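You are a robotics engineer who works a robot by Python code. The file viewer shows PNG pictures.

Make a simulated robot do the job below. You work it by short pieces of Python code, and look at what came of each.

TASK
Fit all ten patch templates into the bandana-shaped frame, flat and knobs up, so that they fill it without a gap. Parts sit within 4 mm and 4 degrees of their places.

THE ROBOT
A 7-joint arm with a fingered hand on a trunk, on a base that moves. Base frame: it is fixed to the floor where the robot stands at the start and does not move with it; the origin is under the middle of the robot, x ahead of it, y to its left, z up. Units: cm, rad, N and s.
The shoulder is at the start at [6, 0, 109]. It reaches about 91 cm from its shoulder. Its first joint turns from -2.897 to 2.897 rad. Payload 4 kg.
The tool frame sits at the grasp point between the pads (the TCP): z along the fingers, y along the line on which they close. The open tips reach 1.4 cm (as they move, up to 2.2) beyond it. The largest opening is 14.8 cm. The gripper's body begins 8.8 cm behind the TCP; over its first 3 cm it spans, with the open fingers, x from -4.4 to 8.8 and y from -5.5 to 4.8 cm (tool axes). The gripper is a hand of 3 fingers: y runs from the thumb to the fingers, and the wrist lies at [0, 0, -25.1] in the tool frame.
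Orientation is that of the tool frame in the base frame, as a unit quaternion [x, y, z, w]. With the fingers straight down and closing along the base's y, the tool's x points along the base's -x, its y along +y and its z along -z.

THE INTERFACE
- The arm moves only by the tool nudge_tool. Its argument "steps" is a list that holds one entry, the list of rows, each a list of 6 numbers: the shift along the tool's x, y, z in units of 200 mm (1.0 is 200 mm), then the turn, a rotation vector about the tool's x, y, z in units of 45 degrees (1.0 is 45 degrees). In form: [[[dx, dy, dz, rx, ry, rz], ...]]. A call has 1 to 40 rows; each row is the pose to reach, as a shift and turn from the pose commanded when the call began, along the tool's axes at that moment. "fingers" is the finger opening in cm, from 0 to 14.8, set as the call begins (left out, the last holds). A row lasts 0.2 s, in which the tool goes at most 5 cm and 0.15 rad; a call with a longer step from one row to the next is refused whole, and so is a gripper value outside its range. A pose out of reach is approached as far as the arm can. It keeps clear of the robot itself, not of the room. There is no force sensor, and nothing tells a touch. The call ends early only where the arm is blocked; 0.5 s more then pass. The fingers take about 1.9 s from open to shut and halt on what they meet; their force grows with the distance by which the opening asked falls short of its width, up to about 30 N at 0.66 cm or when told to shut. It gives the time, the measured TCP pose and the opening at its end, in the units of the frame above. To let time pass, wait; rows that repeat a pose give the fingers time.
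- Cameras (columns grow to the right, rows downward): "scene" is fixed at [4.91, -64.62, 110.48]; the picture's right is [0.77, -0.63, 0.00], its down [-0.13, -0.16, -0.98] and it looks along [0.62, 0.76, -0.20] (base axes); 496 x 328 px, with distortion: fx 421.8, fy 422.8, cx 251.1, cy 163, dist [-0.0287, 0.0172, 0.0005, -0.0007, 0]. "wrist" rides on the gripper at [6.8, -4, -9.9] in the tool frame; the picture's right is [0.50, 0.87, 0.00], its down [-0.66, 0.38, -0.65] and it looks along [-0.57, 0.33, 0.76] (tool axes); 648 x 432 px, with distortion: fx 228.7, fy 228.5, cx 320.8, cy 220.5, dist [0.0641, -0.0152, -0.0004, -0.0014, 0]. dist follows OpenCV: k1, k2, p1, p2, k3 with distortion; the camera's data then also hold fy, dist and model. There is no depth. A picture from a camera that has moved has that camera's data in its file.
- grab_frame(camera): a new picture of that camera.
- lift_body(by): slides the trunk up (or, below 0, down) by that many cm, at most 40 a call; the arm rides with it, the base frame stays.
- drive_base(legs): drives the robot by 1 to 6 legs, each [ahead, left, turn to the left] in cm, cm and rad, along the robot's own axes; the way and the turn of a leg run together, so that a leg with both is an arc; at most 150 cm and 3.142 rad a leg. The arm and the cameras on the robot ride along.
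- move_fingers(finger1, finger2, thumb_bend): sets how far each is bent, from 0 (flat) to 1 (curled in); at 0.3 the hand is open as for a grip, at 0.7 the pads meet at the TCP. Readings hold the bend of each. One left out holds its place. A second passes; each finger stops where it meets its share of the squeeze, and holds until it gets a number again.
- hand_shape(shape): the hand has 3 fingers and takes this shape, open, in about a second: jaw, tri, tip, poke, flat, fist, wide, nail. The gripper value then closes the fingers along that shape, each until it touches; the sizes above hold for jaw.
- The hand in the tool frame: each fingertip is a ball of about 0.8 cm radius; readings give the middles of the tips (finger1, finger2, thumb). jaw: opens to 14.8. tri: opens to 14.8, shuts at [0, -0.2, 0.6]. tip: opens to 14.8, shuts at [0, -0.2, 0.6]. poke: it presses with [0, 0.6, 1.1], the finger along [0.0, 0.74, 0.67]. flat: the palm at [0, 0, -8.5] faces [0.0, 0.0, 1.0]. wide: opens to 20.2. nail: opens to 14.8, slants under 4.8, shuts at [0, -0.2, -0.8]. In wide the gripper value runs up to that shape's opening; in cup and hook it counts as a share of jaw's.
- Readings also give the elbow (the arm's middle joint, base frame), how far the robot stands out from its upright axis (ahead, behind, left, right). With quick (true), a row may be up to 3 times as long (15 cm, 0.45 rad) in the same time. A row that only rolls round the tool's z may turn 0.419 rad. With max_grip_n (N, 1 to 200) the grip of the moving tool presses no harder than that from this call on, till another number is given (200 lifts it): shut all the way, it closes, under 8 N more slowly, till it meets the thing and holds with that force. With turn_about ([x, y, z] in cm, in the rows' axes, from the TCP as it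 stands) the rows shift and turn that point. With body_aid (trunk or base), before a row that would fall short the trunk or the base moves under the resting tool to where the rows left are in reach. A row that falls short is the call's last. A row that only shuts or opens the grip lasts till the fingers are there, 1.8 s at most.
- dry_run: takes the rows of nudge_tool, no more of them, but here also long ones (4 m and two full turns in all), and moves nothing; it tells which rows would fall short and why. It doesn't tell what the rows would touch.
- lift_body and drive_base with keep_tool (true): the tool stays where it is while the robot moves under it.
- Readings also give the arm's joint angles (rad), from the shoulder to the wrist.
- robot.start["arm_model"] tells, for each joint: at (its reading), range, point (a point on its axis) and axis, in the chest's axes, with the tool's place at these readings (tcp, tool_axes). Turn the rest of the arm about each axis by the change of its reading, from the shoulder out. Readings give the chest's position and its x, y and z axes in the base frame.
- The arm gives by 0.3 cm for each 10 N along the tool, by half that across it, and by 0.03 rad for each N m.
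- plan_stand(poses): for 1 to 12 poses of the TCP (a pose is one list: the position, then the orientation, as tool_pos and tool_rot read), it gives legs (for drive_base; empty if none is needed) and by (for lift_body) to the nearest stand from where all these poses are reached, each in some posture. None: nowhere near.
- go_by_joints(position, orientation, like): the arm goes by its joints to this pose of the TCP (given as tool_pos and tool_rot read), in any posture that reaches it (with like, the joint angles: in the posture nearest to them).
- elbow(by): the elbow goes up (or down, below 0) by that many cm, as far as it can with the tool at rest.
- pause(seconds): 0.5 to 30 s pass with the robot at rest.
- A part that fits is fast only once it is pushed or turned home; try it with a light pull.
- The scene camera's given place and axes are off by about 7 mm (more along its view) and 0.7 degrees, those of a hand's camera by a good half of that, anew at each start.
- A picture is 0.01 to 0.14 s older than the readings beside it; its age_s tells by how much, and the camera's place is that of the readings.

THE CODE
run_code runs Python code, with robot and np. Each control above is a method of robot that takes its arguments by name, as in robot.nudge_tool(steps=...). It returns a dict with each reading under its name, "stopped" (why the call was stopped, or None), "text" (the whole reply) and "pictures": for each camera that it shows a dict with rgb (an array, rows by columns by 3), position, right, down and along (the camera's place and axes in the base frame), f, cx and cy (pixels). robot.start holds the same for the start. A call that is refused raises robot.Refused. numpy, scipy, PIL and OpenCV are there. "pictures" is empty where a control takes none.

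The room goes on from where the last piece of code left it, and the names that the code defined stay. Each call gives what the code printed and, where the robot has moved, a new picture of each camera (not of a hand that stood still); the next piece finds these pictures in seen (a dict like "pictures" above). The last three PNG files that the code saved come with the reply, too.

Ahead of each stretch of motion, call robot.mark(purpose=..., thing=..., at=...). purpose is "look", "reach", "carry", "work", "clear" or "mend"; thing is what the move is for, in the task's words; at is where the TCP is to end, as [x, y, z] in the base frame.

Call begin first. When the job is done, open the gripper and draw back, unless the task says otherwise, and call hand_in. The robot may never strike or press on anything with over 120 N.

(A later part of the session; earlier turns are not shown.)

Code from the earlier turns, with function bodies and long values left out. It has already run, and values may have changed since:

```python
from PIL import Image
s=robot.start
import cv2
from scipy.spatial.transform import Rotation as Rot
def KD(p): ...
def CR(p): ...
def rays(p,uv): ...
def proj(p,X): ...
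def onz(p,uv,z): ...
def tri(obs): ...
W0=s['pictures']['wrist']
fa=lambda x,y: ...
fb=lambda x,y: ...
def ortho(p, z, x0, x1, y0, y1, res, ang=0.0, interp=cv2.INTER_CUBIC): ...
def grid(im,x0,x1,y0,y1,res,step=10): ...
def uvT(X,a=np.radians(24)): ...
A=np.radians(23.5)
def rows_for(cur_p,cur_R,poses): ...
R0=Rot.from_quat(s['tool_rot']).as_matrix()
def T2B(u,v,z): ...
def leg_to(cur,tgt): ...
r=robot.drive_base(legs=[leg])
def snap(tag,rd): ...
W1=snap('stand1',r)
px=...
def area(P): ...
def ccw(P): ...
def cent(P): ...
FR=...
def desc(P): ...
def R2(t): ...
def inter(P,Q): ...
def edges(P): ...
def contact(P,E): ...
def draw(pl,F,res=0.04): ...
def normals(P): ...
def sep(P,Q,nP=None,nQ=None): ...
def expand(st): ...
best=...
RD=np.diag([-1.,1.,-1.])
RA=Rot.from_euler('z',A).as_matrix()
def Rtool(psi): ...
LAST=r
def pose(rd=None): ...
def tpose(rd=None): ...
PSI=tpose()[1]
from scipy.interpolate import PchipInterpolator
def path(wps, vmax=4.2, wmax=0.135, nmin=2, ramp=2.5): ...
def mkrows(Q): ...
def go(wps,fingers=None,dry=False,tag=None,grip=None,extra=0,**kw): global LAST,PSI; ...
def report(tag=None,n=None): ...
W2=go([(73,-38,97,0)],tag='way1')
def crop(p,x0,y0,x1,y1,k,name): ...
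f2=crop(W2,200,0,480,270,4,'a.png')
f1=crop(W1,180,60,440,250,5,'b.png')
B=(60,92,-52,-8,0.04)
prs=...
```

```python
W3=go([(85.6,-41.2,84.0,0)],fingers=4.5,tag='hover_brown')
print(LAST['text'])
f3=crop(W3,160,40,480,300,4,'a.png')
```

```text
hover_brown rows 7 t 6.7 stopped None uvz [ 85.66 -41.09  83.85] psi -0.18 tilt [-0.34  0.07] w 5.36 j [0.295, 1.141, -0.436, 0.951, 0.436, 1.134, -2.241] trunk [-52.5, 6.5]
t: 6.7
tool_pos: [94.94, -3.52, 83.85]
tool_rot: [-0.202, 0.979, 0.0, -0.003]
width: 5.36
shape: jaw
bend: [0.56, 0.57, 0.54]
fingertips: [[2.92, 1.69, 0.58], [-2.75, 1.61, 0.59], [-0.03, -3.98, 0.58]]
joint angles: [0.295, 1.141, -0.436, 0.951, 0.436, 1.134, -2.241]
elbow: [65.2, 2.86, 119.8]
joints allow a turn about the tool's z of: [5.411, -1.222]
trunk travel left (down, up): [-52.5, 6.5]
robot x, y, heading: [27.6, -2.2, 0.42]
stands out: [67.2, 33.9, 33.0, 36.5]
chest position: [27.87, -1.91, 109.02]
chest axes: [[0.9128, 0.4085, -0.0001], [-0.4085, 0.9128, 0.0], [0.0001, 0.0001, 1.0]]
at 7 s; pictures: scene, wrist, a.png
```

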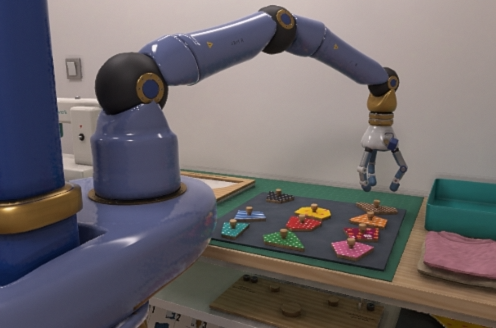

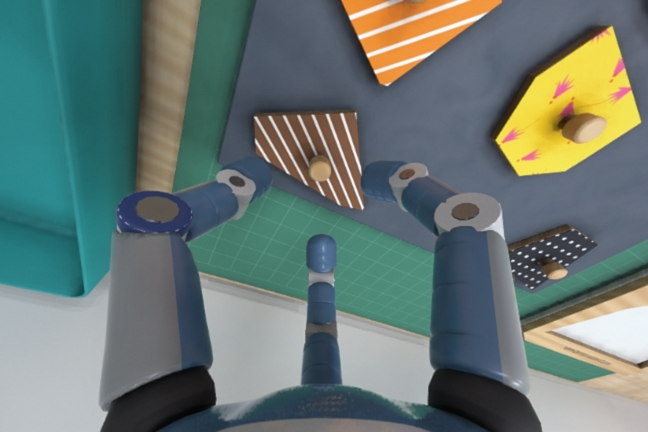

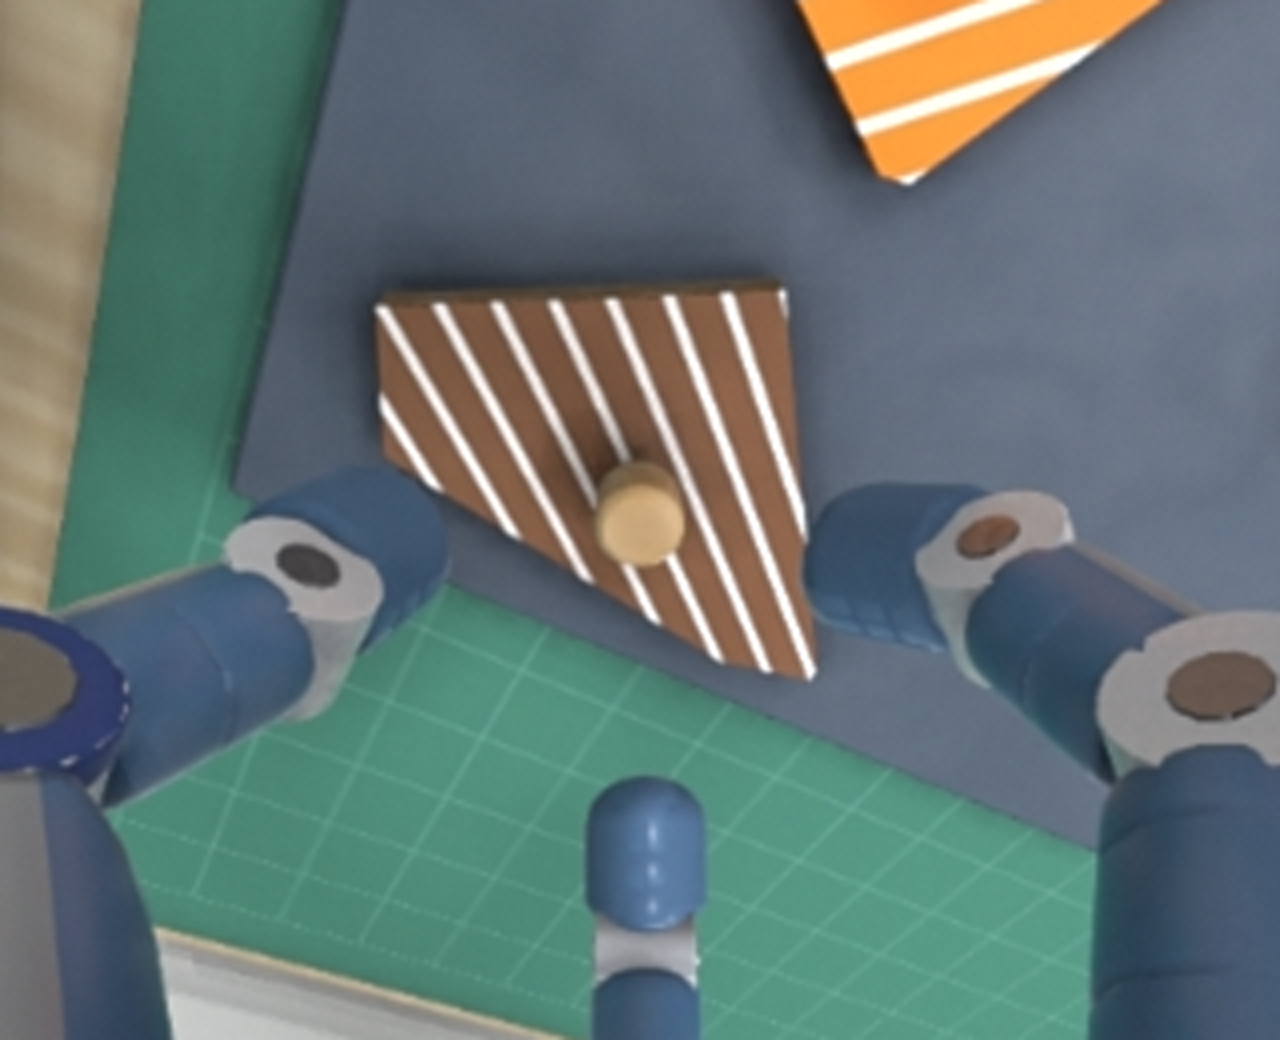

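```python
lib=r'''
from scipy.optimize import least_squares
from scipy.ndimage import map_coordinates, gaussian_filter
import scipy.sparse as sp
KW,DW=KD(W0)
CAM_T=np.array([6.8,-4,-9.9])
def undist(uv):
    return cv2.undistortPointsIter(np.asarray(uv,float).reshape(-1,1,2),KW,DW,None,None,(3,30,1e-10)).reshape(-1,2)
def cam2px(c):
    z=np.maximum(c[:,2],1e-3); x=c[:,0]/z; y=c[:,1]/z; r2=x*x+y*y; D=DW
    k=1+D[0]*r2+D[1]*r2*r2
    o=np.c_[KW[0,0]*(x*k+2*D[2]*x*y+D[3]*(r2+2*x*x))+KW[0,2],KW[1,1]*(y*k+D[2]*(r2+2*y*y)+2*D[3]*x*y)+KW[1,2]]
    o[(r2>3.2)|(c[:,2]<0.5)]=-999
    return o
def rv(v):
    return cv2.Rodrigues(np.asarray(v,float))[0]
# V: name->value ; PR: name->(mean,sigma)
def addv(n,val,sig,mean=None):
    val=np.atleast_1d(np.array(val,float)); V[n]=val.copy(); PR[n]=(val.copy() if mean is None else np.array(mean,float),np.broadcast_to(np.array(sig,float),val.shape).copy())
def reg(im,mask):
    i=len(IM); im['id']=i; IM.append(im); im['mask']=mask
    Rc=RA.T@CR(im); pc=RA.T@im['position']
    im['Rt']=Rc@RC0.T; im['pt']=pc-im['Rt']@CAM_T
    addv('im%d'%i,np.zeros(6),[0.003]*3+[0.06]*3)
    im['g']=gaussian_filter(im['rgb'].astype(float),(0.5,0.5,0))
    im['st']={k:v for k,v in STATE.items() if v}
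    return i
def toolp(i):
    d=V['im%d'%i]; im=IM[i]; return rv(d[:3])@im['Rt'],im['pt']+d[3:]
def camt():
    e=V['ext']; return RC0@rv(e[:3]),CAM_T+e[3:]
def camp(i):
    R,p=toolp(i); Rc,tc=camt(); return R@Rc,p+R@tc
def Rz(t): return np.array([[np.cos(t),-np.sin(t),0],[np.sin(t),np.cos(t),0],[0,0,1.]])
def objpose(i,k,st):
    # pose of the top face
    if st=='fix': return np.eye(3),np.array([0,0,V['Z'+k][0]])
    if st=='mat': return np.eye(3),np.r_[C0[k],V['Zmat'][0]+V['T'][0]]
    d=V[st]
    if st[0]=='p': return Rz(d[2]),np.r_[d[:2],V['Zframe'][0]-V['D'][0]+V['T'][0]]
    if st[0]=='m': return Rz(d[2]),np.r_[d[:2],V['Zmat'][0]+V['T'][0]]
    if st[0]=='f': return rv([d[0],d[1],0])@Rz(d[2]),d[3:]
    if st[0]=='h':
        R,p=toolp(i); return R@RD@rv([d[0],d[1],0])@Rz(d[2]),p+R@RD@d[3:]
def deps(i,k,st):
    n=['ext','P'+k,'T'] if k in C0 else ['ext','P'+k,'D']
    if st[0]!='h': n.append('im%d'%i)
    if st=='fix': n.append('Zframe' if k in('frame','outer') else 'Z'+k)
    elif st=='mat': n.append('Zmat')
    else:
        n.append(st)
        if st[0]=='p': n+=['Zframe','D']
        if st[0]=='m': n+=['Zmat']
    if k in C0: n+=['K'+k,'KH']
    return n
def opose(i,k,st):
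    if k=='outer': return np.eye(3),np.array([0,0,V['Zframe'][0]])
    return objpose(i,k,st)
def poly(k): return V['P'+k].reshape(-1,2)
def verts(i,k,st,lvl=0):
    R,t=opose(i,k,st); P=poly(k); dz=-lvl*(V['D'][0] if k=='frame' else V['T'][0])
    return np.c_[P,np.full(len(P),dz)]@R.T+t
def topx(i,X):
    R,p=camp(i); return cam2px((np.atleast_2d(X)-p)@R)
def knobpts(i,k,st,n=24,h=None,r=None):
    R,t=opose(i,k,st); a=np.arange(n)*2*np.pi/n; K=V['K'+k]
    r=K[2] if r is None else r; h=V['KH'][0] if h is None else h
    return np.c_[K[0]+r*np.cos(a),K[1]+r*np.sin(a),np.full(n,h)]@R.T+t
def hull(m,px,val=1):
    px=px[px[:,0]>-900]
    if len(px)>=3: cv2.fillConvexPoly(m,cv2.convexHull(np.round(px).astype(np.int32)),val)
def occl(i):
    im=IM[i]; m=im['mask'].copy(); held={}
    for k,st in im['st'].items():
        if k in C0:
            hull(m,topx(i,np.r_[knobpts(i,k,st,r=V['K'+k][2]+0.1),knobpts(i,k,st,h=0,r=0.75)]))
    m=cv2.dilate(m,np.ones((5,5),np.uint8)); m2=m.copy()
    for k,st in im['st'].items():
        if st[0]=='h':
            t=np.zeros_like(m); hull(t,topx(i,np.r_[verts(i,k,st,0),verts(i,k,st,1)])); m2|=cv2.dilate(t,np.ones((7,7),np.uint8))
    return m,m2
def scan(im,px,nr,w,mode=None):
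    s=np.arange(-w-1,w+1.01,0.25)
    q=px[:,None,:]+s[None,:,None]*nr[:,None,:]
    pr=np.stack([map_coordinates(im['g'][...,c],[q[...,1],q[...,0]],order=1,mode='nearest') for c in range(3)],-1)
    dv=pr[:,4:]-pr[:,:-4]; g=np.linalg.norm(dv,axis=-1); sm=s[2:-2]
    if mode is not None: g=g*(np.sign(dv.sum(-1))==mode)
    g=gaussian_filter(g,(0,1.0))
    j=(g*np.exp(-0.5*(sm/(1.3*w))**2)*(np.abs(sm)<=w)).argmax(1); ar=np.arange(len(j))
    for _ in range(2):
        j=np.clip(j,1,len(sm)-2); j=j+(g[ar,j+1]>g[ar,j]).astype(int)-(g[ar,j-1]>g[ar,j]).astype(int)
    j=np.clip(j,1,len(sm)-2)
    a,b,c=g[ar,j-1],g[ar,j],g[ar,j+1]; den=a-2*b+c
    off=sm[j]+0.25*np.where(den<-1e-6,0.5*(a-c)/np.minimum(den,-1e-6),0).clip(-1,1)
    ok=(b>=a)&(b>=c)&(b>7)&(np.abs(off)<=w)
    return off,b,ok
def robline(t,o,w):
    best=None; n=len(t); rs=np.random.RandomState(0)
    for _ in range(40):
        a=rs.randint(0,max(n//2,1)); b=rs.randint(n//2,n)
        if t[b]-t[a]<1e-6: continue
        s=(o[b]-o[a])/(t[b]-t[a]); r=o-o[a]-s*(t-t[a]); c=np.sum(w*np.exp(-(r/0.35)**2))
        if best is None or c>best[0]: best=(c,r)
    if best is None: return None
    r=best[1]
    for _ in range(3):
        inl=np.abs(r)<0.5
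        if inl.sum()<4: return None
        co=np.polyfit(t[inl],o[inl],1); r=o-np.polyval(co,t)
    return np.abs(r)<0.5,r
def measure(i,w=2.0,only=None):
    im=IM[i]; m1,m2=occl(i); Rc,pc=camp(i); out=[]
    for k,st in im['st'].items():
        if only and k not in only: continue
        if k in im.get('skip',()): continue
        m=m1 if st[0]=='h' else m2
        X0=verts(i,k,st,0); X1=verts(i,k,st,1); n=len(X0)
        for e in range(n):
            a,b=X0[e],X0[(e+1)%n]; L=np.linalg.norm(b-a); d=(b-a)/L
            nout=np.cross(d,[0,0,1.])*(-1 if k=='frame' else 1)
            facing=(pc-a)@nout>0
            for lvl in (0,1):
                if lvl==1 and (not facing or k in('mat','outer') or (st[0]=='p')): continue
                if lvl==1 and k=='frame' and any(s[0] in 'pf' and kk in C0 for kk,s in im['st'].items()): continue
                XX=X1 if lvl else X0; a,b=XX[e],XX[(e+1)%n]
                t=np.linspace(0,1,60); pp=topx(i,a+t[:,None]*(b-a)); g=pp[:,0]>-900
                if g.sum()<3: continue
                Lp=np.linalg.norm(np.diff(pp[g],axis=0),axis=1).sum()*60/g.sum()
                if Lp<9: continue
                ns=int(min(Lp/1.2,200)); t=np.linspace(2.5/Lp,1-2.5/Lp,ns); X=a+t[:,None]*(b-a)
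                px=topx(i,X); tg=topx(i,X+0.01*d)-px; tg/=np.maximum(np.linalg.norm(tg,axis=1,keepdims=True),1e-9)
                nr=np.c_[-tg[:,1],tg[:,0]]; sg=np.sign(((topx(i,X+0.02*nout)-px)*nr).sum(1)); nr*=sg[:,None]
                side=np.abs(((topx(i,X+(X1[0]-X0[0])*(1-2*lvl))-px)*nr).sum(1))
                ok=(px[:,0]>4)&(px[:,0]<643)&(px[:,1]>4)&(px[:,1]<427)
                ok[ok]=m[np.round(px[ok,1]).astype(int),np.round(px[ok,0]).astype(int)]==0
                if ok.sum()<6: continue
                sw=np.median(side[ok]) if facing else 0
                if lvl==1 and sw<3.5: continue
                ww=w if (not facing or sw<3) else min(w,max(0.5*sw,1.5))
                mode=None
                if facing and k!='black' and k!='mat' and lvl==0: mode=-1
                if facing and lvl==1 and k=='frame': mode=1
                px,nr,t=px[ok],nr[ok],t[ok]
                off,g,ok=scan(im,px,nr,ww,mode)
                if ok.sum()<6: continue
                tot=len(ok); px,nr,t,off,g=px[ok],nr[ok],t[ok],off[ok],g[ok]
                rl=robline(t,off,np.minimum(g,60))
                if rl is None: continue
                inl,r=rl
                if inl.sum()<max(6,0.35*tot): continue
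                q=undist(px[inl]+off[inl,None]*nr[inl]); mu=q.mean(0); u_,s_,vt=np.linalg.svd(q-mu,full_matrices=False); sd=s_[0]/np.sqrt(len(q))
                sig=np.sqrt(0.10**2+(r[inl].std()**2+0.02)*6/inl.sum())
                if facing and 0.4<sw<3: sig=np.hypot(sig,0.3)
                if lvl==1 and k!='frame': sig=np.hypot(sig,0.25)
                if k in('mat','outer'): sig=np.hypot(sig,0.2)
                if st[0]=='p' and k in C0: sig=np.hypot(sig,0.12)
                out.append(dict(i=i,k=k,st=st,e=e,lvl=lvl,q=np.array([mu-sd*vt[0],mu+sd*vt[0]]),sig=sig,px=px[inl]+off[inl,None]*nr[inl],facing=facing))
        if k in C0 and st[0]!='h':
            X=knobpts(i,k,st,40); px=topx(i,X); c=px.mean(0); R,t=opose(i,k,st)
            if (px[:,0]>4).all() and (px[:,0]<643).all() and (px[:,1]>4).all() and (px[:,1]<427).all():
                tg=np.roll(px,-1,0)-np.roll(px,1,0); nr=np.c_[-tg[:,1],tg[:,0]]; nr/=np.linalg.norm(nr,axis=1,keepdims=True); nr*=np.sign(((px-c)*nr).sum(1))[:,None]
                rad=X-X.mean(0); away=((pc-X)*rad).sum(1)<0.12*np.linalg.norm(pc-X.mean(0))*V['K'+k][2]
                mm=cv2.dilate(im['mask'],np.ones((5,5),np.uint8))
                for kk,s2 in im['st'].items():
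                    if s2[0]=='h': hull(mm,topx(i,np.r_[verts(i,kk,s2,0),verts(i,kk,s2,1)]))
                ok=away&(mm[np.round(px[:,1]).astype(int),np.round(px[:,0]).astype(int)]==0)
                off,g,o2=scan(im,px,nr,min(w,3)); ok&=o2
                if ok.sum()>=10:
                    pp=px[ok]+off[ok,None]*nr[ok]
                    out.append(dict(i=i,k=k,st=st,e=-1,lvl=0,q=undist(pp),sig=0.7,px=pp))
    OBS[:]=[o for o in OBS if not(o['i']==i and (not only or o['k'] in only))]+out
    return out
def groups(obs):
    G={}
    for o in obs: G.setdefault((o['i'],o['k'],o['st']),[]).append(o)
    out=[]
    for key,L in G.items():
        E=[o for o in L if o['e']>=0]; Kn=[o for o in L if o['e']<0]
        g=dict(key=key,deps=deps(*key),L=L)
        g['q']=np.array([np.r_[q,1] for o in E for q in o['q']]).reshape(-1,3); g['e']=np.array([o['e'] for o in E for q in o['q']],int); g['l']=np.array([o['lvl'] for o in E for q in o['q']],float); g['s']=np.array([o['sig'] for o in E for q in o['q']])
        g['kq']=np.c_[Kn[0]['q'],np.ones(len(Kn[0]['q']))] if Kn else None
        out.append(g)
    return out
def gres(g):
    i,k,st=g['key']; Rc,pc=camp(i); R,t=opose(i,k,st); M=Rc.T@R; o=Rc.T@(t-pc); P=poly(k); n=len(P); out=[]
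    if len(g['e']):
        dz=-g['l']*(V['D'][0] if k=='frame' else V['T'][0])
        a=np.c_[P[g['e']],dz]@M.T+o; b=np.c_[P[(g['e']+1)%n],dz]@M.T+o
        nn=np.cross(a,b); out.append(228.6*(nn*g['q']).sum(1)/np.hypot(nn[:,0],nn[:,1])/g['s'])
    if g['kq'] is not None:
        K=V['K'+k]; d=g['kq']@M; c=-M.T@o; s=(V['KH'][0]-c[2])/d[:,2]; xy=c[:2]+s[:,None]*d[:,:2]
        out.append((np.linalg.norm(xy-K[:2],axis=1)-K[2])*228.6/s/0.7)
    return np.concatenate(out)
EXTRA=[]
def solve(free=None,obs=None,iters=6,verbose=False,c=2.0):
    G=groups(OBS if obs is None else obs)
    names=[n for n in V if free is None or n in free]
    idx={};N=0
    for n in names: idx[n]=N; N+=len(V[n])
    terms=[((lambda g=g:gres(g)),g['deps'],True) for g in G]+[(f,d,False) for f,d in EXTRA]
    terms=[t for t in terms if any(n in idx for n in t[1])]
    for it in range(iters):
        H=np.zeros((N,N)); b=np.zeros(N); allr=[]
        for f,dp,rob in terms:
            r0=f(); cols=[];J=[]
            for n in dict.fromkeys(dp):
                if n not in idx: continue
                for j in range(len(V[n])):
                    V[n][j]+=1e-5; J.append((f()-r0)/1e-5); V[n][j]-=1e-5; cols.append(idx[n]+j)
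            J=np.array(J).T; cc=c*(4 if it==0 else 2 if it==1 else 1)
            w=1/(1+(r0/cc)**2) if rob else np.ones(len(r0))
            H[np.ix_(cols,cols)]+=J.T@(J*w[:,None]); b[cols]-=J.T@(w*r0)
            if rob: allr.append(r0)
        for n in names:
            mu,sg=PR[n]; s=slice(idx[n],idx[n]+len(mu)); H[s,s]+=np.diag(1/sg**2); b[s]-=(V[n]-mu)/sg**2
        dx=np.linalg.solve(H,b)
        for n in names: V[n]+=dx[idx[n]:idx[n]+len(V[n])]
        if np.abs(dx).max()<3e-4 and it>=2: break
    Cv=np.sqrt(np.diag(np.linalg.inv(H))); 
    for n in names: SD[n]=Cv[idx[n]:idx[n]+len(V[n])]
    allr=np.concatenate(allr) if allr else np.zeros(1)
    if verbose: print('n',len(allr),'median |r|',np.median(np.abs(allr)).round(2),'>3:',(np.abs(allr)>3).mean().round(3))
def show(i,box=(0,0,648,432),k=2,name='a.png',extra=(),lines=True,gain=1):
    x0,y0,x1,y1=box; im=cv2.resize(IM[i]['rgb'][y0:y1,x0:x1],None,fx=k,fy=k,interpolation=cv2.INTER_CUBIC)
    if gain!=1: im=(255*(im/255.)**(1/gain)).astype(np.uint8)
    f=lambda p:np.round(((p-[x0,y0]+.5)*k-.5)*16).astype(np.int32)
    def pl(X,col):
        for e in range(len(X)):
            p=topx(i,np.linspace(X[e],X[(e+1)%len(X)],12)); p=p[p[:,0]>-900]
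            if len(p)>1: cv2.polylines(im,[f(p)],False,col,1,cv2.LINE_AA,4)
    if lines:
        for kk,st in IM[i]['st'].items():
            pl(verts(i,kk,st),(0,255,0))
            if kk in C0: pl(knobpts(i,kk,st),(0,255,255))
        for o in OBS:
            if o['i']==i:
                for p in f(o['px']): cv2.circle(im,tuple(int(x) for x in p),14,(255,0,0) if o['lvl']==0 else (255,0,255),-1,cv2.LINE_AA,4)
    for X in extra: pl(X,(255,255,0))
    Image.fromarray(im).save(name)
def mkmask(polys):
    m=np.zeros((432,648),np.uint8)
    for p in polys: cv2.fillPoly(m,[np.array(p,np.int32)],1)
    return m
'''
open('lib.py','w').write(lib); exec(lib)
RC0=Rot.from_quat(W1['rd']['tool_rot']).as_matrix().T@CR(W1)
Ms=[Rot.from_quat(w['rd']['tool_rot']).as_matrix().T@CR(w) for w in (W1,W2,W3)]+[R0.T@CR(W0)]
print([Rot.from_matrix(Ms[0].T@M).as_rotvec().round(4) for M in Ms])
RC0=Rot.from_matrix(np.array(Ms)).mean().as_matrix(); print(RC0.round(4))
print([(Rot.from_quat(w['rd']['tool_rot']).as_matrix().T@(w['position']-w['rd']['tool_pos'])).round(2) for w in (W1,W2,W3)])
W3b=snap('hover_brown_b',LAST)
print(np.abs(W3b['rgb'].astype(int)-W3['rgb']).mean(), W3b['position'],W3['position'])
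Image.fromarray(W3b['rgb']).resize((1296,864),Image.BICUBIC).save('a.png')
Image.fromarray(W2['rgb']).resize((1296,864),Image.BICUBIC).save('b.png')
```

```text
[array([0., 0., 0.]), array([ 0.0009, -0.0024, -0.0001]), array([0.0011, 0.0014, 0.0021]), array([0.0013, 0.0006, 0.0019])]
[[ 0.4989 -0.6562 -0.5661]
 [ 0.8666  0.3771  0.3266]
 [-0.0009 -0.6536  0.7569]]
[array([  6.85,  -3.88, -10.05]), array([ 6.94, -4.01, -9.93]), array([  7.01,  -3.94, -10.1 ])]
16.937898900701114 [90.12 -9.9  93.99] [90.12 -9.9  93.99]
at 7 s; pictures: a.png, b.png
```

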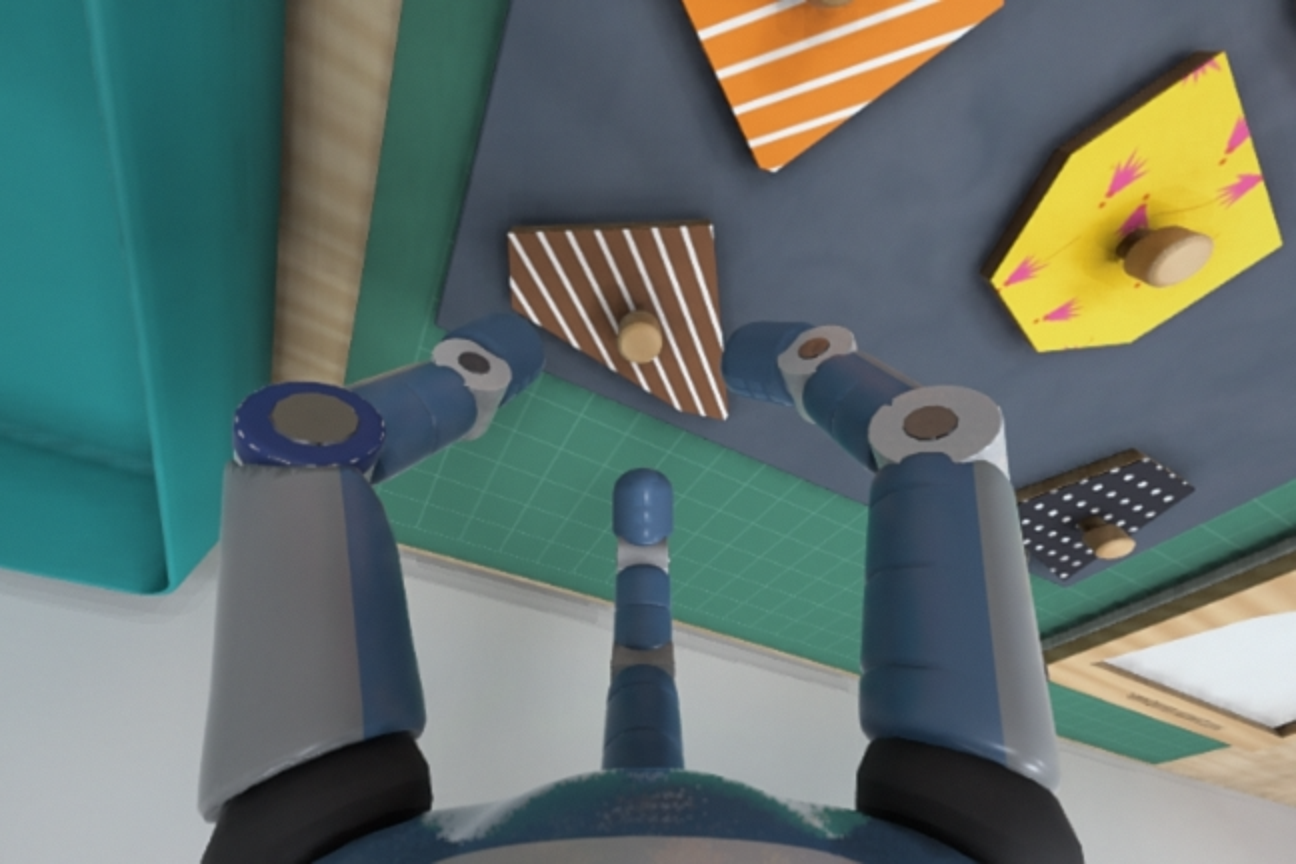

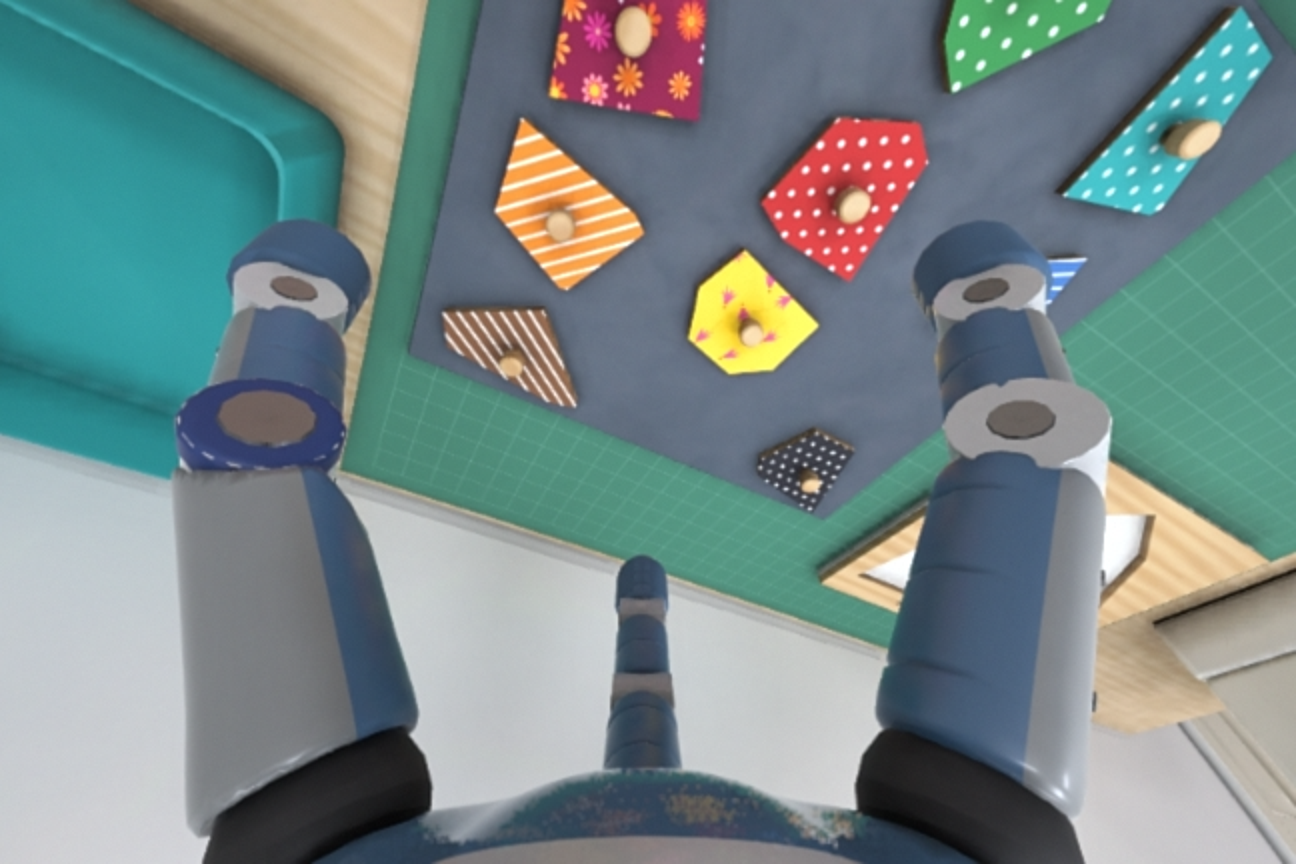

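```python
M_OPEN=mkmask([[(88,432),(84,200),(104,185),(112,125),(135,108),(165,108),(188,135),(176,170),(175,235),(195,280),(215,370),(222,400),(222,432)],
 [(425,432),(425,370),(440,330),(455,255),(468,200),(465,165),(454,135),(475,108),(510,108),(528,135),(530,160),(545,190),(558,205),(552,400),(545,432)],
 [(298,400),(305,285),(320,274),(336,285),(343,400)],[(150,432),(220,400),(320,380),(430,400),(480,432)],[(488,0),(488,100),(540,140),(600,146),(648,138),(648,0)]])
M_HOV=mkmask([[(96,432),(108,230),(114,200),(135,188),(172,189),(214,172),(222,163),(248,153),(268,160),(275,178),(266,198),(246,217),(195,243),(205,275),(222,400),(222,432)],
 [(425,432),(428,270),(432,235),(395,207),(365,200),(358,180),(370,158),(425,160),(432,178),(462,191),(495,195),(505,215),(518,300),(535,400),(545,432)],
 [(298,400),(303,245),(320,231),(339,245),(344,400)],[(150,432),(220,400),(320,380),(430,400),(480,432)]])
CAM_T=np.array([6.88,-3.95,-10.0])
def reg2(im,mask):
    i=reg(im,mask)
    if 'rd' in im:
        p,R=pose(im['rd']); im['pt']=0.5*(im['pt']+RA.T@p); im['Rt']=Rot.from_matrix(np.array([im['Rt'],RA.T@R])).mean().as_matrix()
    return i
V={};PR={};SD={};IM=[];OBS=[];C0={};EXTRA=[]
px2=dict(px); px2['orange']=[(801,301),(815,298),(940,354),(944,488),(755,463),(733,446)]
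addv('ext',np.zeros(6),[0.007]*3+[0.35]*3); addv('Zmat',76.1,2); addv('T',0.8,0.3); addv('Zframe',77.6,2); addv('D',0.8,0.3); addv('KH',2.1,0.5)
for k,v in px2.items():
    P=ccw(np.array([(92-0.04*r_,-8-0.04*c) for c,r_ in v])); C0[k]=cent(P); addv('P'+k,(P-C0[k]).ravel(),0.6); addv('K'+k,[0,0,0.8],[0.5,0.5,0.1])
Ff=ccw(onz(W1,proj(W1,np.array([T2B(u,v,77.8) for u,v in FR])),77.6)@RA)[:,:2]
addv('Pframe',Ff.ravel(),1.0)
addv('Pouter',ccw(np.array([(96.8,-0.9),(96.5,34.6),(70.1,34.6),(70.4,-1.0)])).ravel(),1.0)
Mq=ccw((onz(W1,proj(W1,np.array([T2B(92-0.04*r_,-8-0.04*c,76.9) for c,r_ in [(998,45),(1033,990),(17,1023),(-18,88)]])),76.1)@RA)[:,:2])
addv('Pmat',Mq.ravel(),1.0)
STATE={k:'mat' for k in C0}; STATE.update(frame='fix',outer='fix',mat='fix')
i1=reg2(W1,M_OPEN); measure(i1,2.5); solve(free=['P'+k for k in STATE]+['K'+k for k in C0],verbose=True)
show(i1,(170,0,490,320),4,'a.png')
W0d=dict(W0); W0d['rd']=s
i0=reg2(W0d,M_OPEN); i2=reg2(W2,M_OPEN); i3=reg2(W3b,M_HOV)
for w in (3.5,2.5,2):
    for i in (i0,i1,i2): measure(i,w)
    solve(verbose=True)
for w in (6,4,2.5,2):
    for i in (i0,i1,i2): measure(i,2)
    measure(i3,w); solve(verbose=True)
def summ():
    for n in ['ext','Zmat','T','Zframe','D','KH']: print(n,V[n].round(4),SD[n].round(4))
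summ()
for i in range(len(IM)): print(i,V['im%d'%i].round(3))
show(i3,(200,0,648,380),3,'b.png'); show(i2,(190,0,648,330),3,'c.png')
```

```text
n 367 median |r| 0.15 >3: 0.016
n 875 median |r| 0.35 >3: 0.031
n 871 median |r| 0.41 >3: 0.039
n 880 median |r| 0.38 >3: 0.033
n 1014 median |r| 0.4 >3: 0.04
n 979 median |r| 0.37 >3: 0.034
n 1011 median |r| 0.35 >3: 0.032
n 960 median |r| 0.34 >3: 0.022
ext [-0.0031  0.0034 -0.0019 -0.2346 -0.051   0.0209] [0.0018 0.0018 0.0021 0.0939 0.0917 0.3395]
Zmat [76.317] [0.3442]
T [1.1814] [0.0209]
Zframe [77.9999] [0.3456]
D [0.8595] [0.0224]
KH [1.8606] [0.019]
0 [ 0.001  0.002 -0.001 -0.034 -0.055 -0.007]
1 [ 0.    -0.001  0.003 -0.033  0.058  0.018]
2 [ 0.     0.    -0.001  0.044 -0.003 -0.039]
3 [-0.001 -0.002 -0.001  0.051  0.017  0.027]
at 7 s; pictures: a.png, b.png, c.png
```

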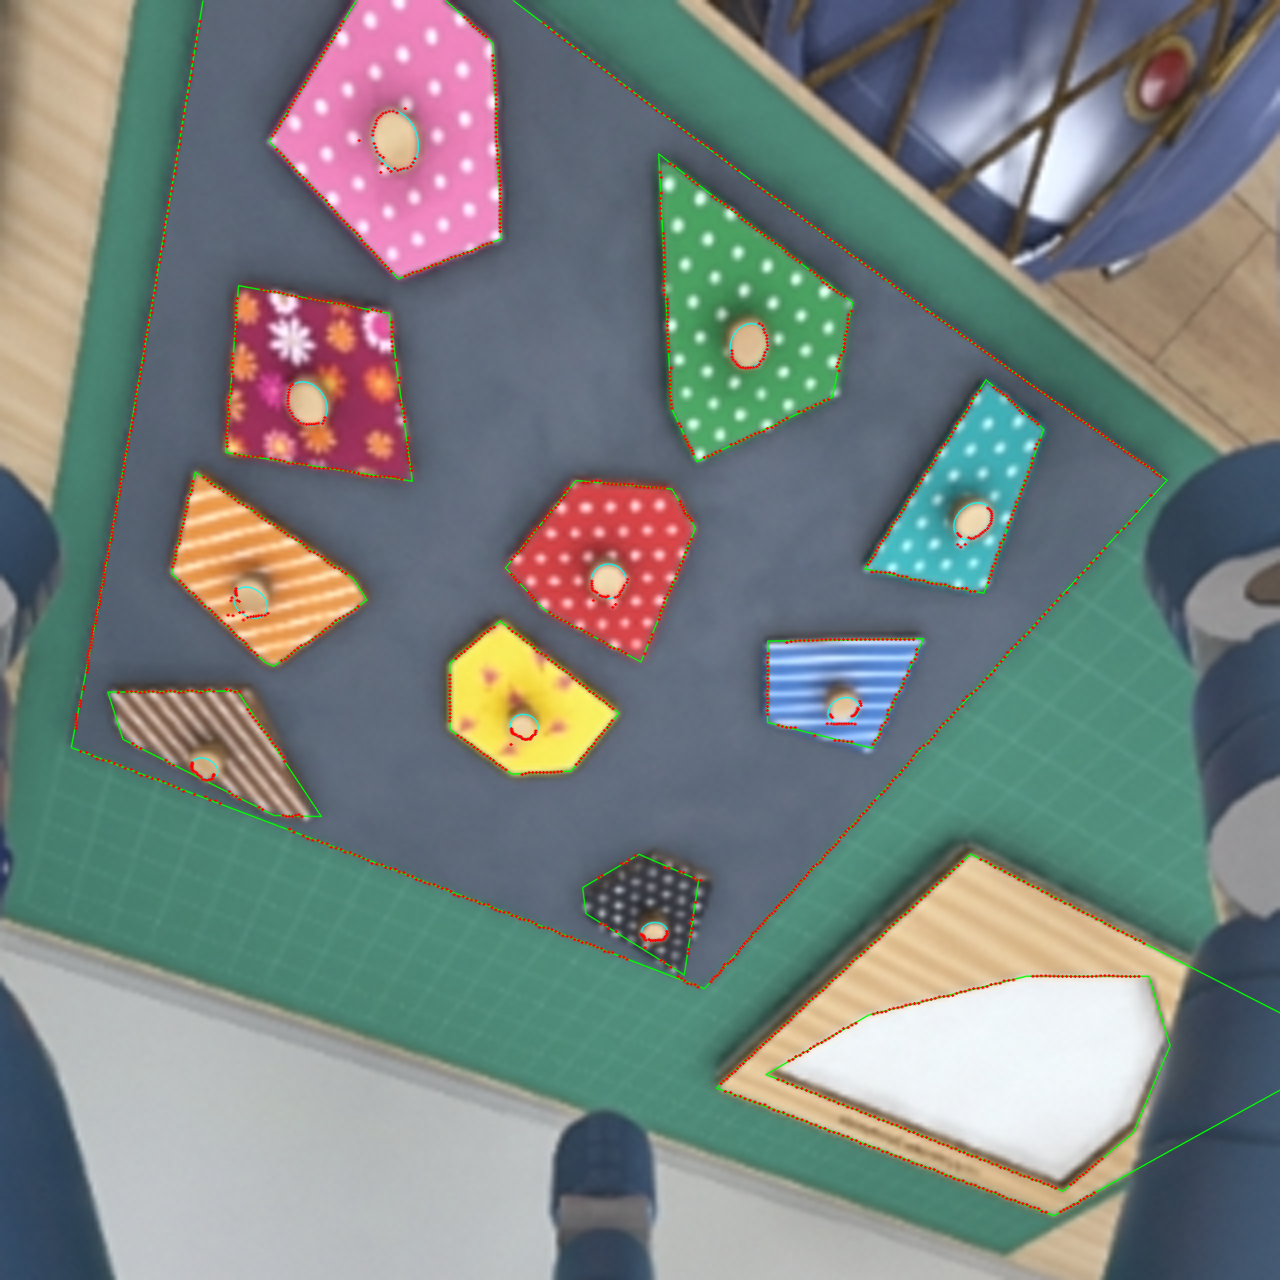

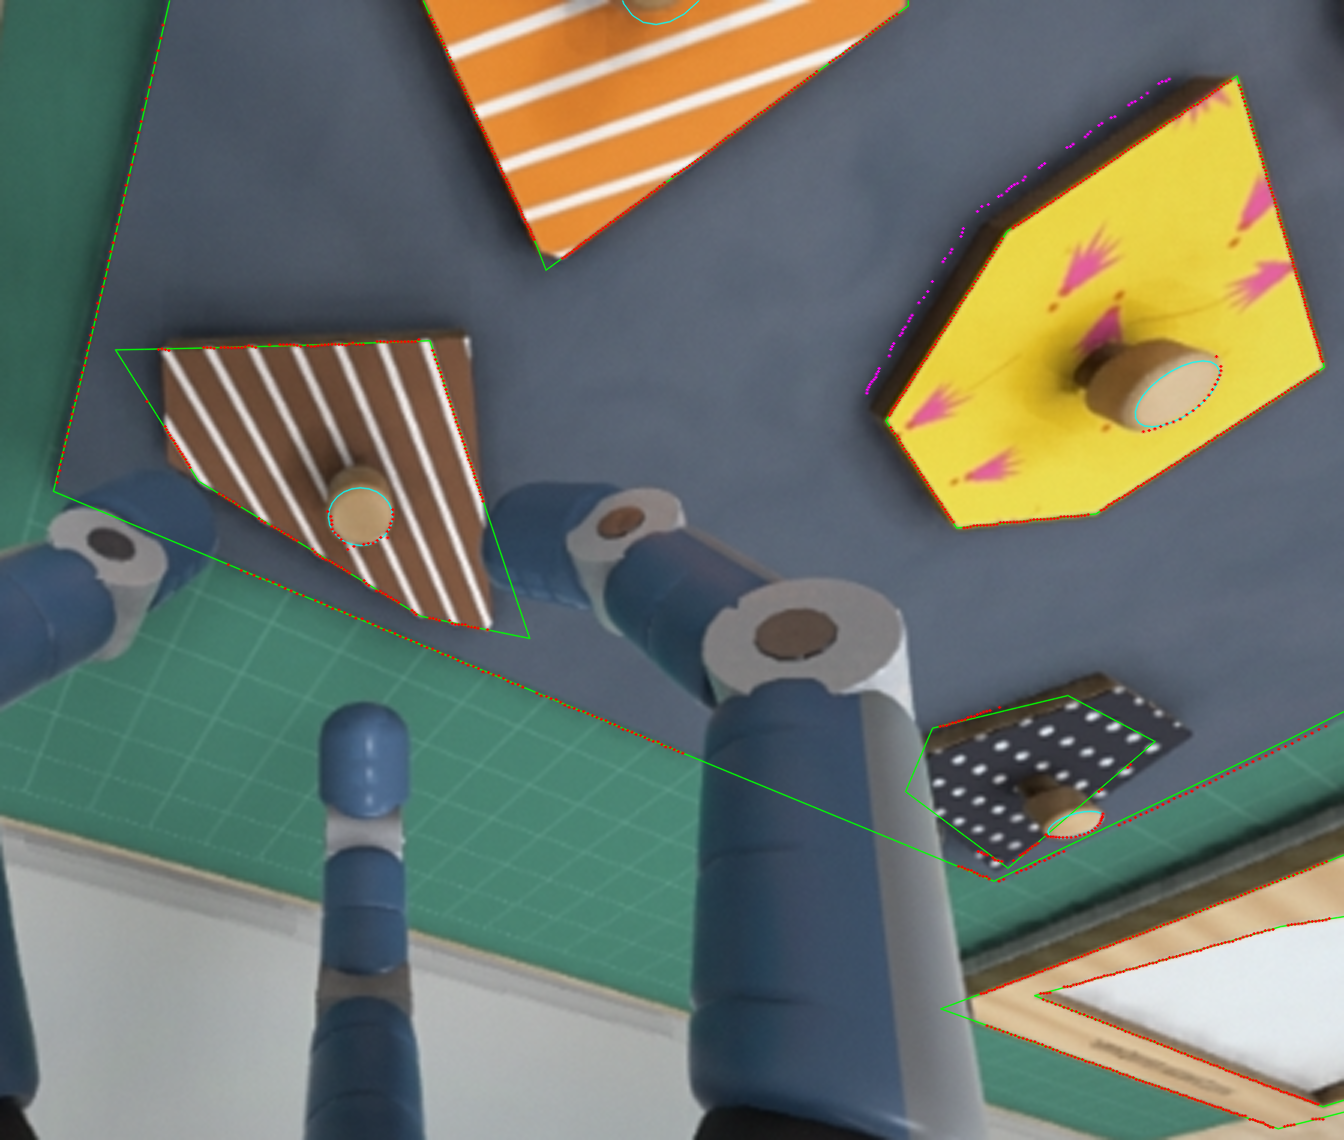

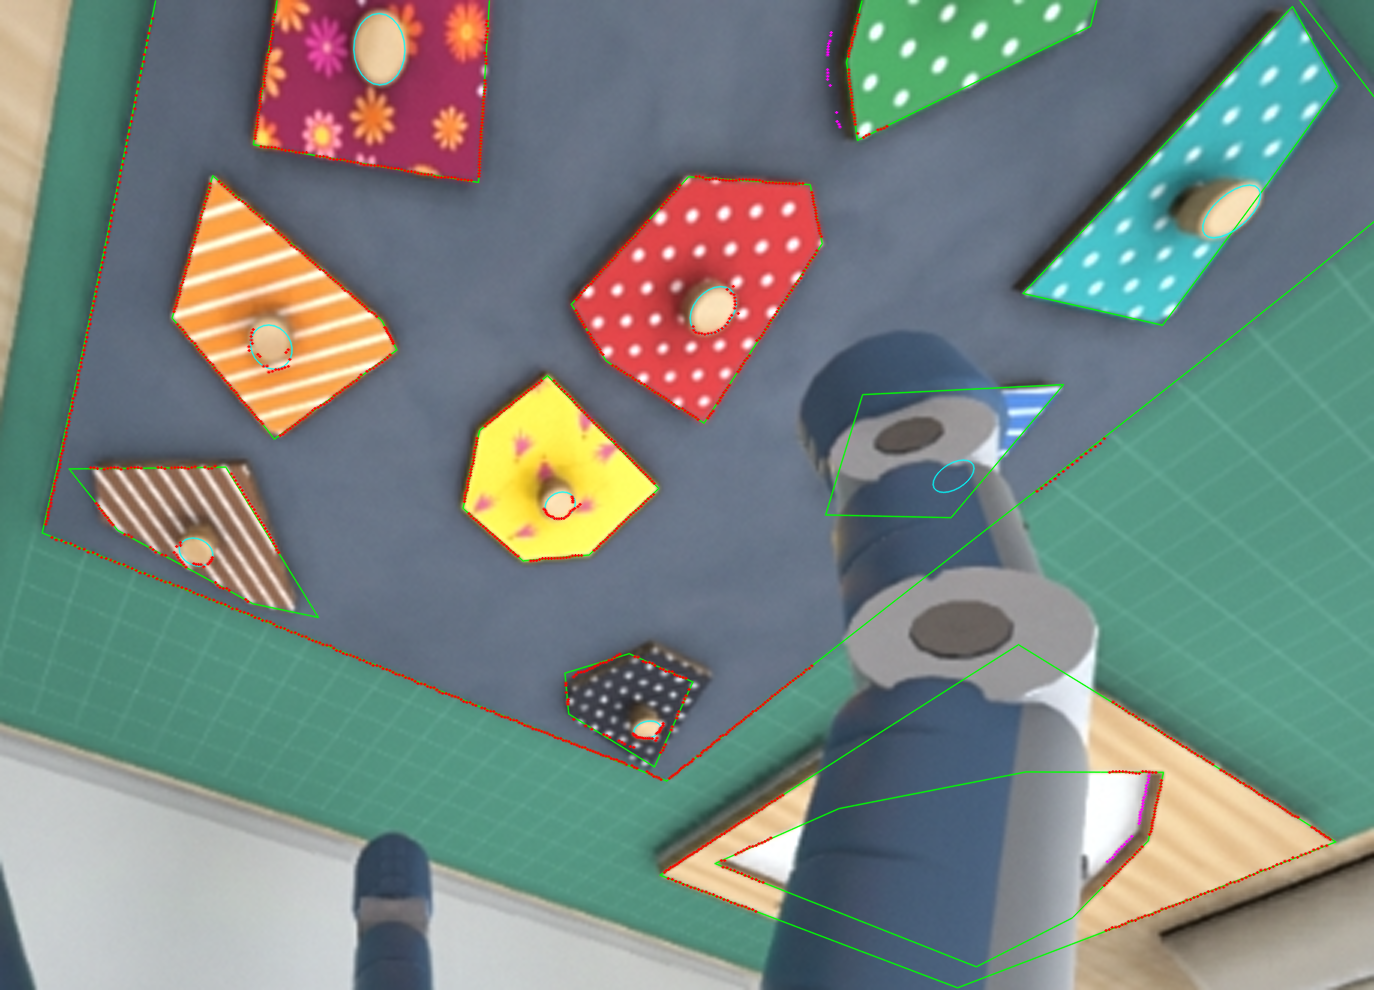

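```python
lib=lib.replace('''def scan(im,px,nr,w,mode=None):
    s=np.arange(-w-1,w+1.01,0.25)''','''def scan(im,px,nr,w,mode=None,bg=False):
    s=np.arange(-w-1,w+1.01,0.25)''')
lib=lib.replace('''    g=gaussian_filter(g,(0,1.0))
    j=(g*np.exp''','''    g=gaussian_filter(g,(0,1.0)); wb=1
    if bg:
        def smp(ss):
            q=px[:,None,:]+ss[None,:,None]*nr[:,None,:]
            return np.stack([map_coordinates(im['g'][...,c],[q[...,1],q[...,0]],order=1,mode='nearest') for c in range(3)],-1)
        b0=smp(np.array([w+2.5])); wb=1/(1+(np.linalg.norm(smp(sm+1.6)-b0,axis=-1)/14)**4)
    j=(wb*np.minimum(g,45+0.2*g)*np.exp''')
lib=lib.replace("off,g,ok=scan(im,px,nr,ww,mode)","off,g,ok=scan(im,px,nr,ww,mode,bg=(k in C0 and sw<0.6 and st[0] in 'mh'))")
lib=lib.replace("if st=='fix': return np.eye(3),np.array([0,0,V['Z'+k][0]])","if st=='fix': return np.eye(3),np.array([0,0,V['Zmo' if k=='mat' else 'Z'+k][0]])")
lib=lib.replace("else 'Z'+k)\n","else 'Zmo')\n")
lib=lib.replace("CAM_T=np.array([6.8,-4,-9.9])","CAM_T=np.array([6.88,-3.95,-10.0])")
exec(lib)
addv('Zmo',76.3,1); ztop=V['Zmat'][0]+V['T'][0]; V['T'][0]=0.8; V['Zmat'][0]=ztop-0.8
def back(i,uv,z):
    R,p=camp(i); d=np.c_[undist(uv),np.ones(len(uv))]@R.T; return p+d*((z-p[2])/d[:,2])[:,None]
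def setpoly(k,P,sig=0.3):
    P=ccw(np.array(P)[:,:2]-C0[k]); addv('P'+k,P.ravel(),sig); OBS[:]=[o for o in OBS if o['k']!=k]
setpoly('brown',back(i3,[f3(*p) for p in [(375,305),(787,289),(817,680),(720,662),(384,457)]],ztop))
setpoly('black',back(i2,[f2(*p) for p in [(833,864),(909,900),(823,1026),(714,948),(719,918)]],ztop))
Po=poly('orange')+C0['orange']; ch=back(i3,[f3(880,175),f3(912,186)],ztop)[:,:2]
d=np.linalg.norm(Po-ch.mean(0),axis=1); keep=Po[np.argsort(d)[2:]]; Q=np.r_[keep,ch]; Q=Q[np.argsort(np.arctan2(*(Q-Q.mean(0)).T[::-1]))]; setpoly('orange',Q,0.1)
M_OPEN2=M_OPEN.copy(); M_OPEN2[:147,487:]=0; M_OPEN2|=mkmask([[(468,200),(465,165),(454,135),(475,108),(510,108),(528,135),(530,160),(545,190)]]); IM[i2]['mask']=M_OPEN2
IM[i0]['skip']=('black','brown','blue','orange','mag'); IM[i1]['skip']=('black','brown')
for w in (2,2,1.6):
    for i in range(4): measure(i,w)
    solve(verbose=True)
summ()
for k in C0: print(k,V['K'+k].round(2),cent(poly(k)).round(2),desc(poly(k)))
print(desc(poly('frame')),area(poly('frame')),sum(area(poly(k)) for k in C0))
show(i3,(200,0,648,380),3,'b.png'); show(i2,(190,0,648,330),3,'c.png')
show(i3,(545,95,620,160),14,'a.png',lines=False,extra=[knobpts(i3,'yellow','mat',h=h,r=r_) for h,r_ in [(0,0.45),(0.6,0.5),(1.1,0.8),(1.8,0.8)]])
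```

```text
n 738 median |r| 0.25 >3: 0.008
n 709 median |r| 0.26 >3: 0.008
n 711 median |r| 0.24 >3: 0.003
ext [-0.0022  0.0032 -0.0022 -0.2419 -0.0148  0.058 ] [0.0019 0.0019 0.0021 0.073  0.0855 0.3217]
Zmat [76.6698] [0.3261]
T [0.7612] [0.0136]
Zframe [77.9511] [0.3289]
D [0.8594] [0.0223]
KH [1.8604] [0.0262]
black [-0.26  0.08  0.76] [-0.22 -0.01] <130> 2.14 <125> 8.22 <64> 8.36 <106> 4.45 <115> 5.18
brown [-0.39  0.19  0.77] [-0.35  0.17] <118> 8.12 <159> 2.28 <64> 8.42 <98> 6.87 <100> 2.67
yellow [-0.19  0.02  0.64] [-0.14  0.07] <127> 4.67 <95> 7.98 <98> 3.52 <138> 3.76 <125> 4.48 <137> 3.10
orange [-0.08  0.37  0.83] [-0.14  0.23] <81> 5.06 <116> 5.50 <142> 0.54 <128> 6.19 <96> 1.23 <157> 7.31
blue [ 0.07 -0.14  0.75] [-0.09 -0.25] <78> 7.70 <84> 4.59 <116> 6.14 <83> 6.80
red [-0.04 -0.04  0.77] [-0.04  0.02] <124> 2.13 <128> 4.44 <127> 5.13 <102> 2.49 <157> 5.59 <82> 7.00
mag [0.02 0.14 0.77] [0.1  0.06] <98> 5.80 <103> 6.38 <77> 8.08 <83> 6.19
teal [ 0.08 -0.21  0.76] [ 0.1  -0.19] <118> 3.51 <82> 8.48 <78> 6.03 <83> 7.12
green [ 0.1  -0.05  0.72] [ 0.05 -0.14] <116> 3.27 <117> 8.90 <54> 8.22 <154> 2.29 <98> 6.02
pink [0.11 0.17 0.73] [0.04 0.06] <108> 5.31 <120> 4.10 <105> 6.71 <88> 5.82 <118> 4.31
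<154> 10.45 <159> 8.21 <119> 7.98 <158> 10.40 <155> 9.07 <77> 30.38 <79> 8.72 444.31643945671954 446.7464175741218
at 7 s; pictures: b.png, c.png, a.png
```

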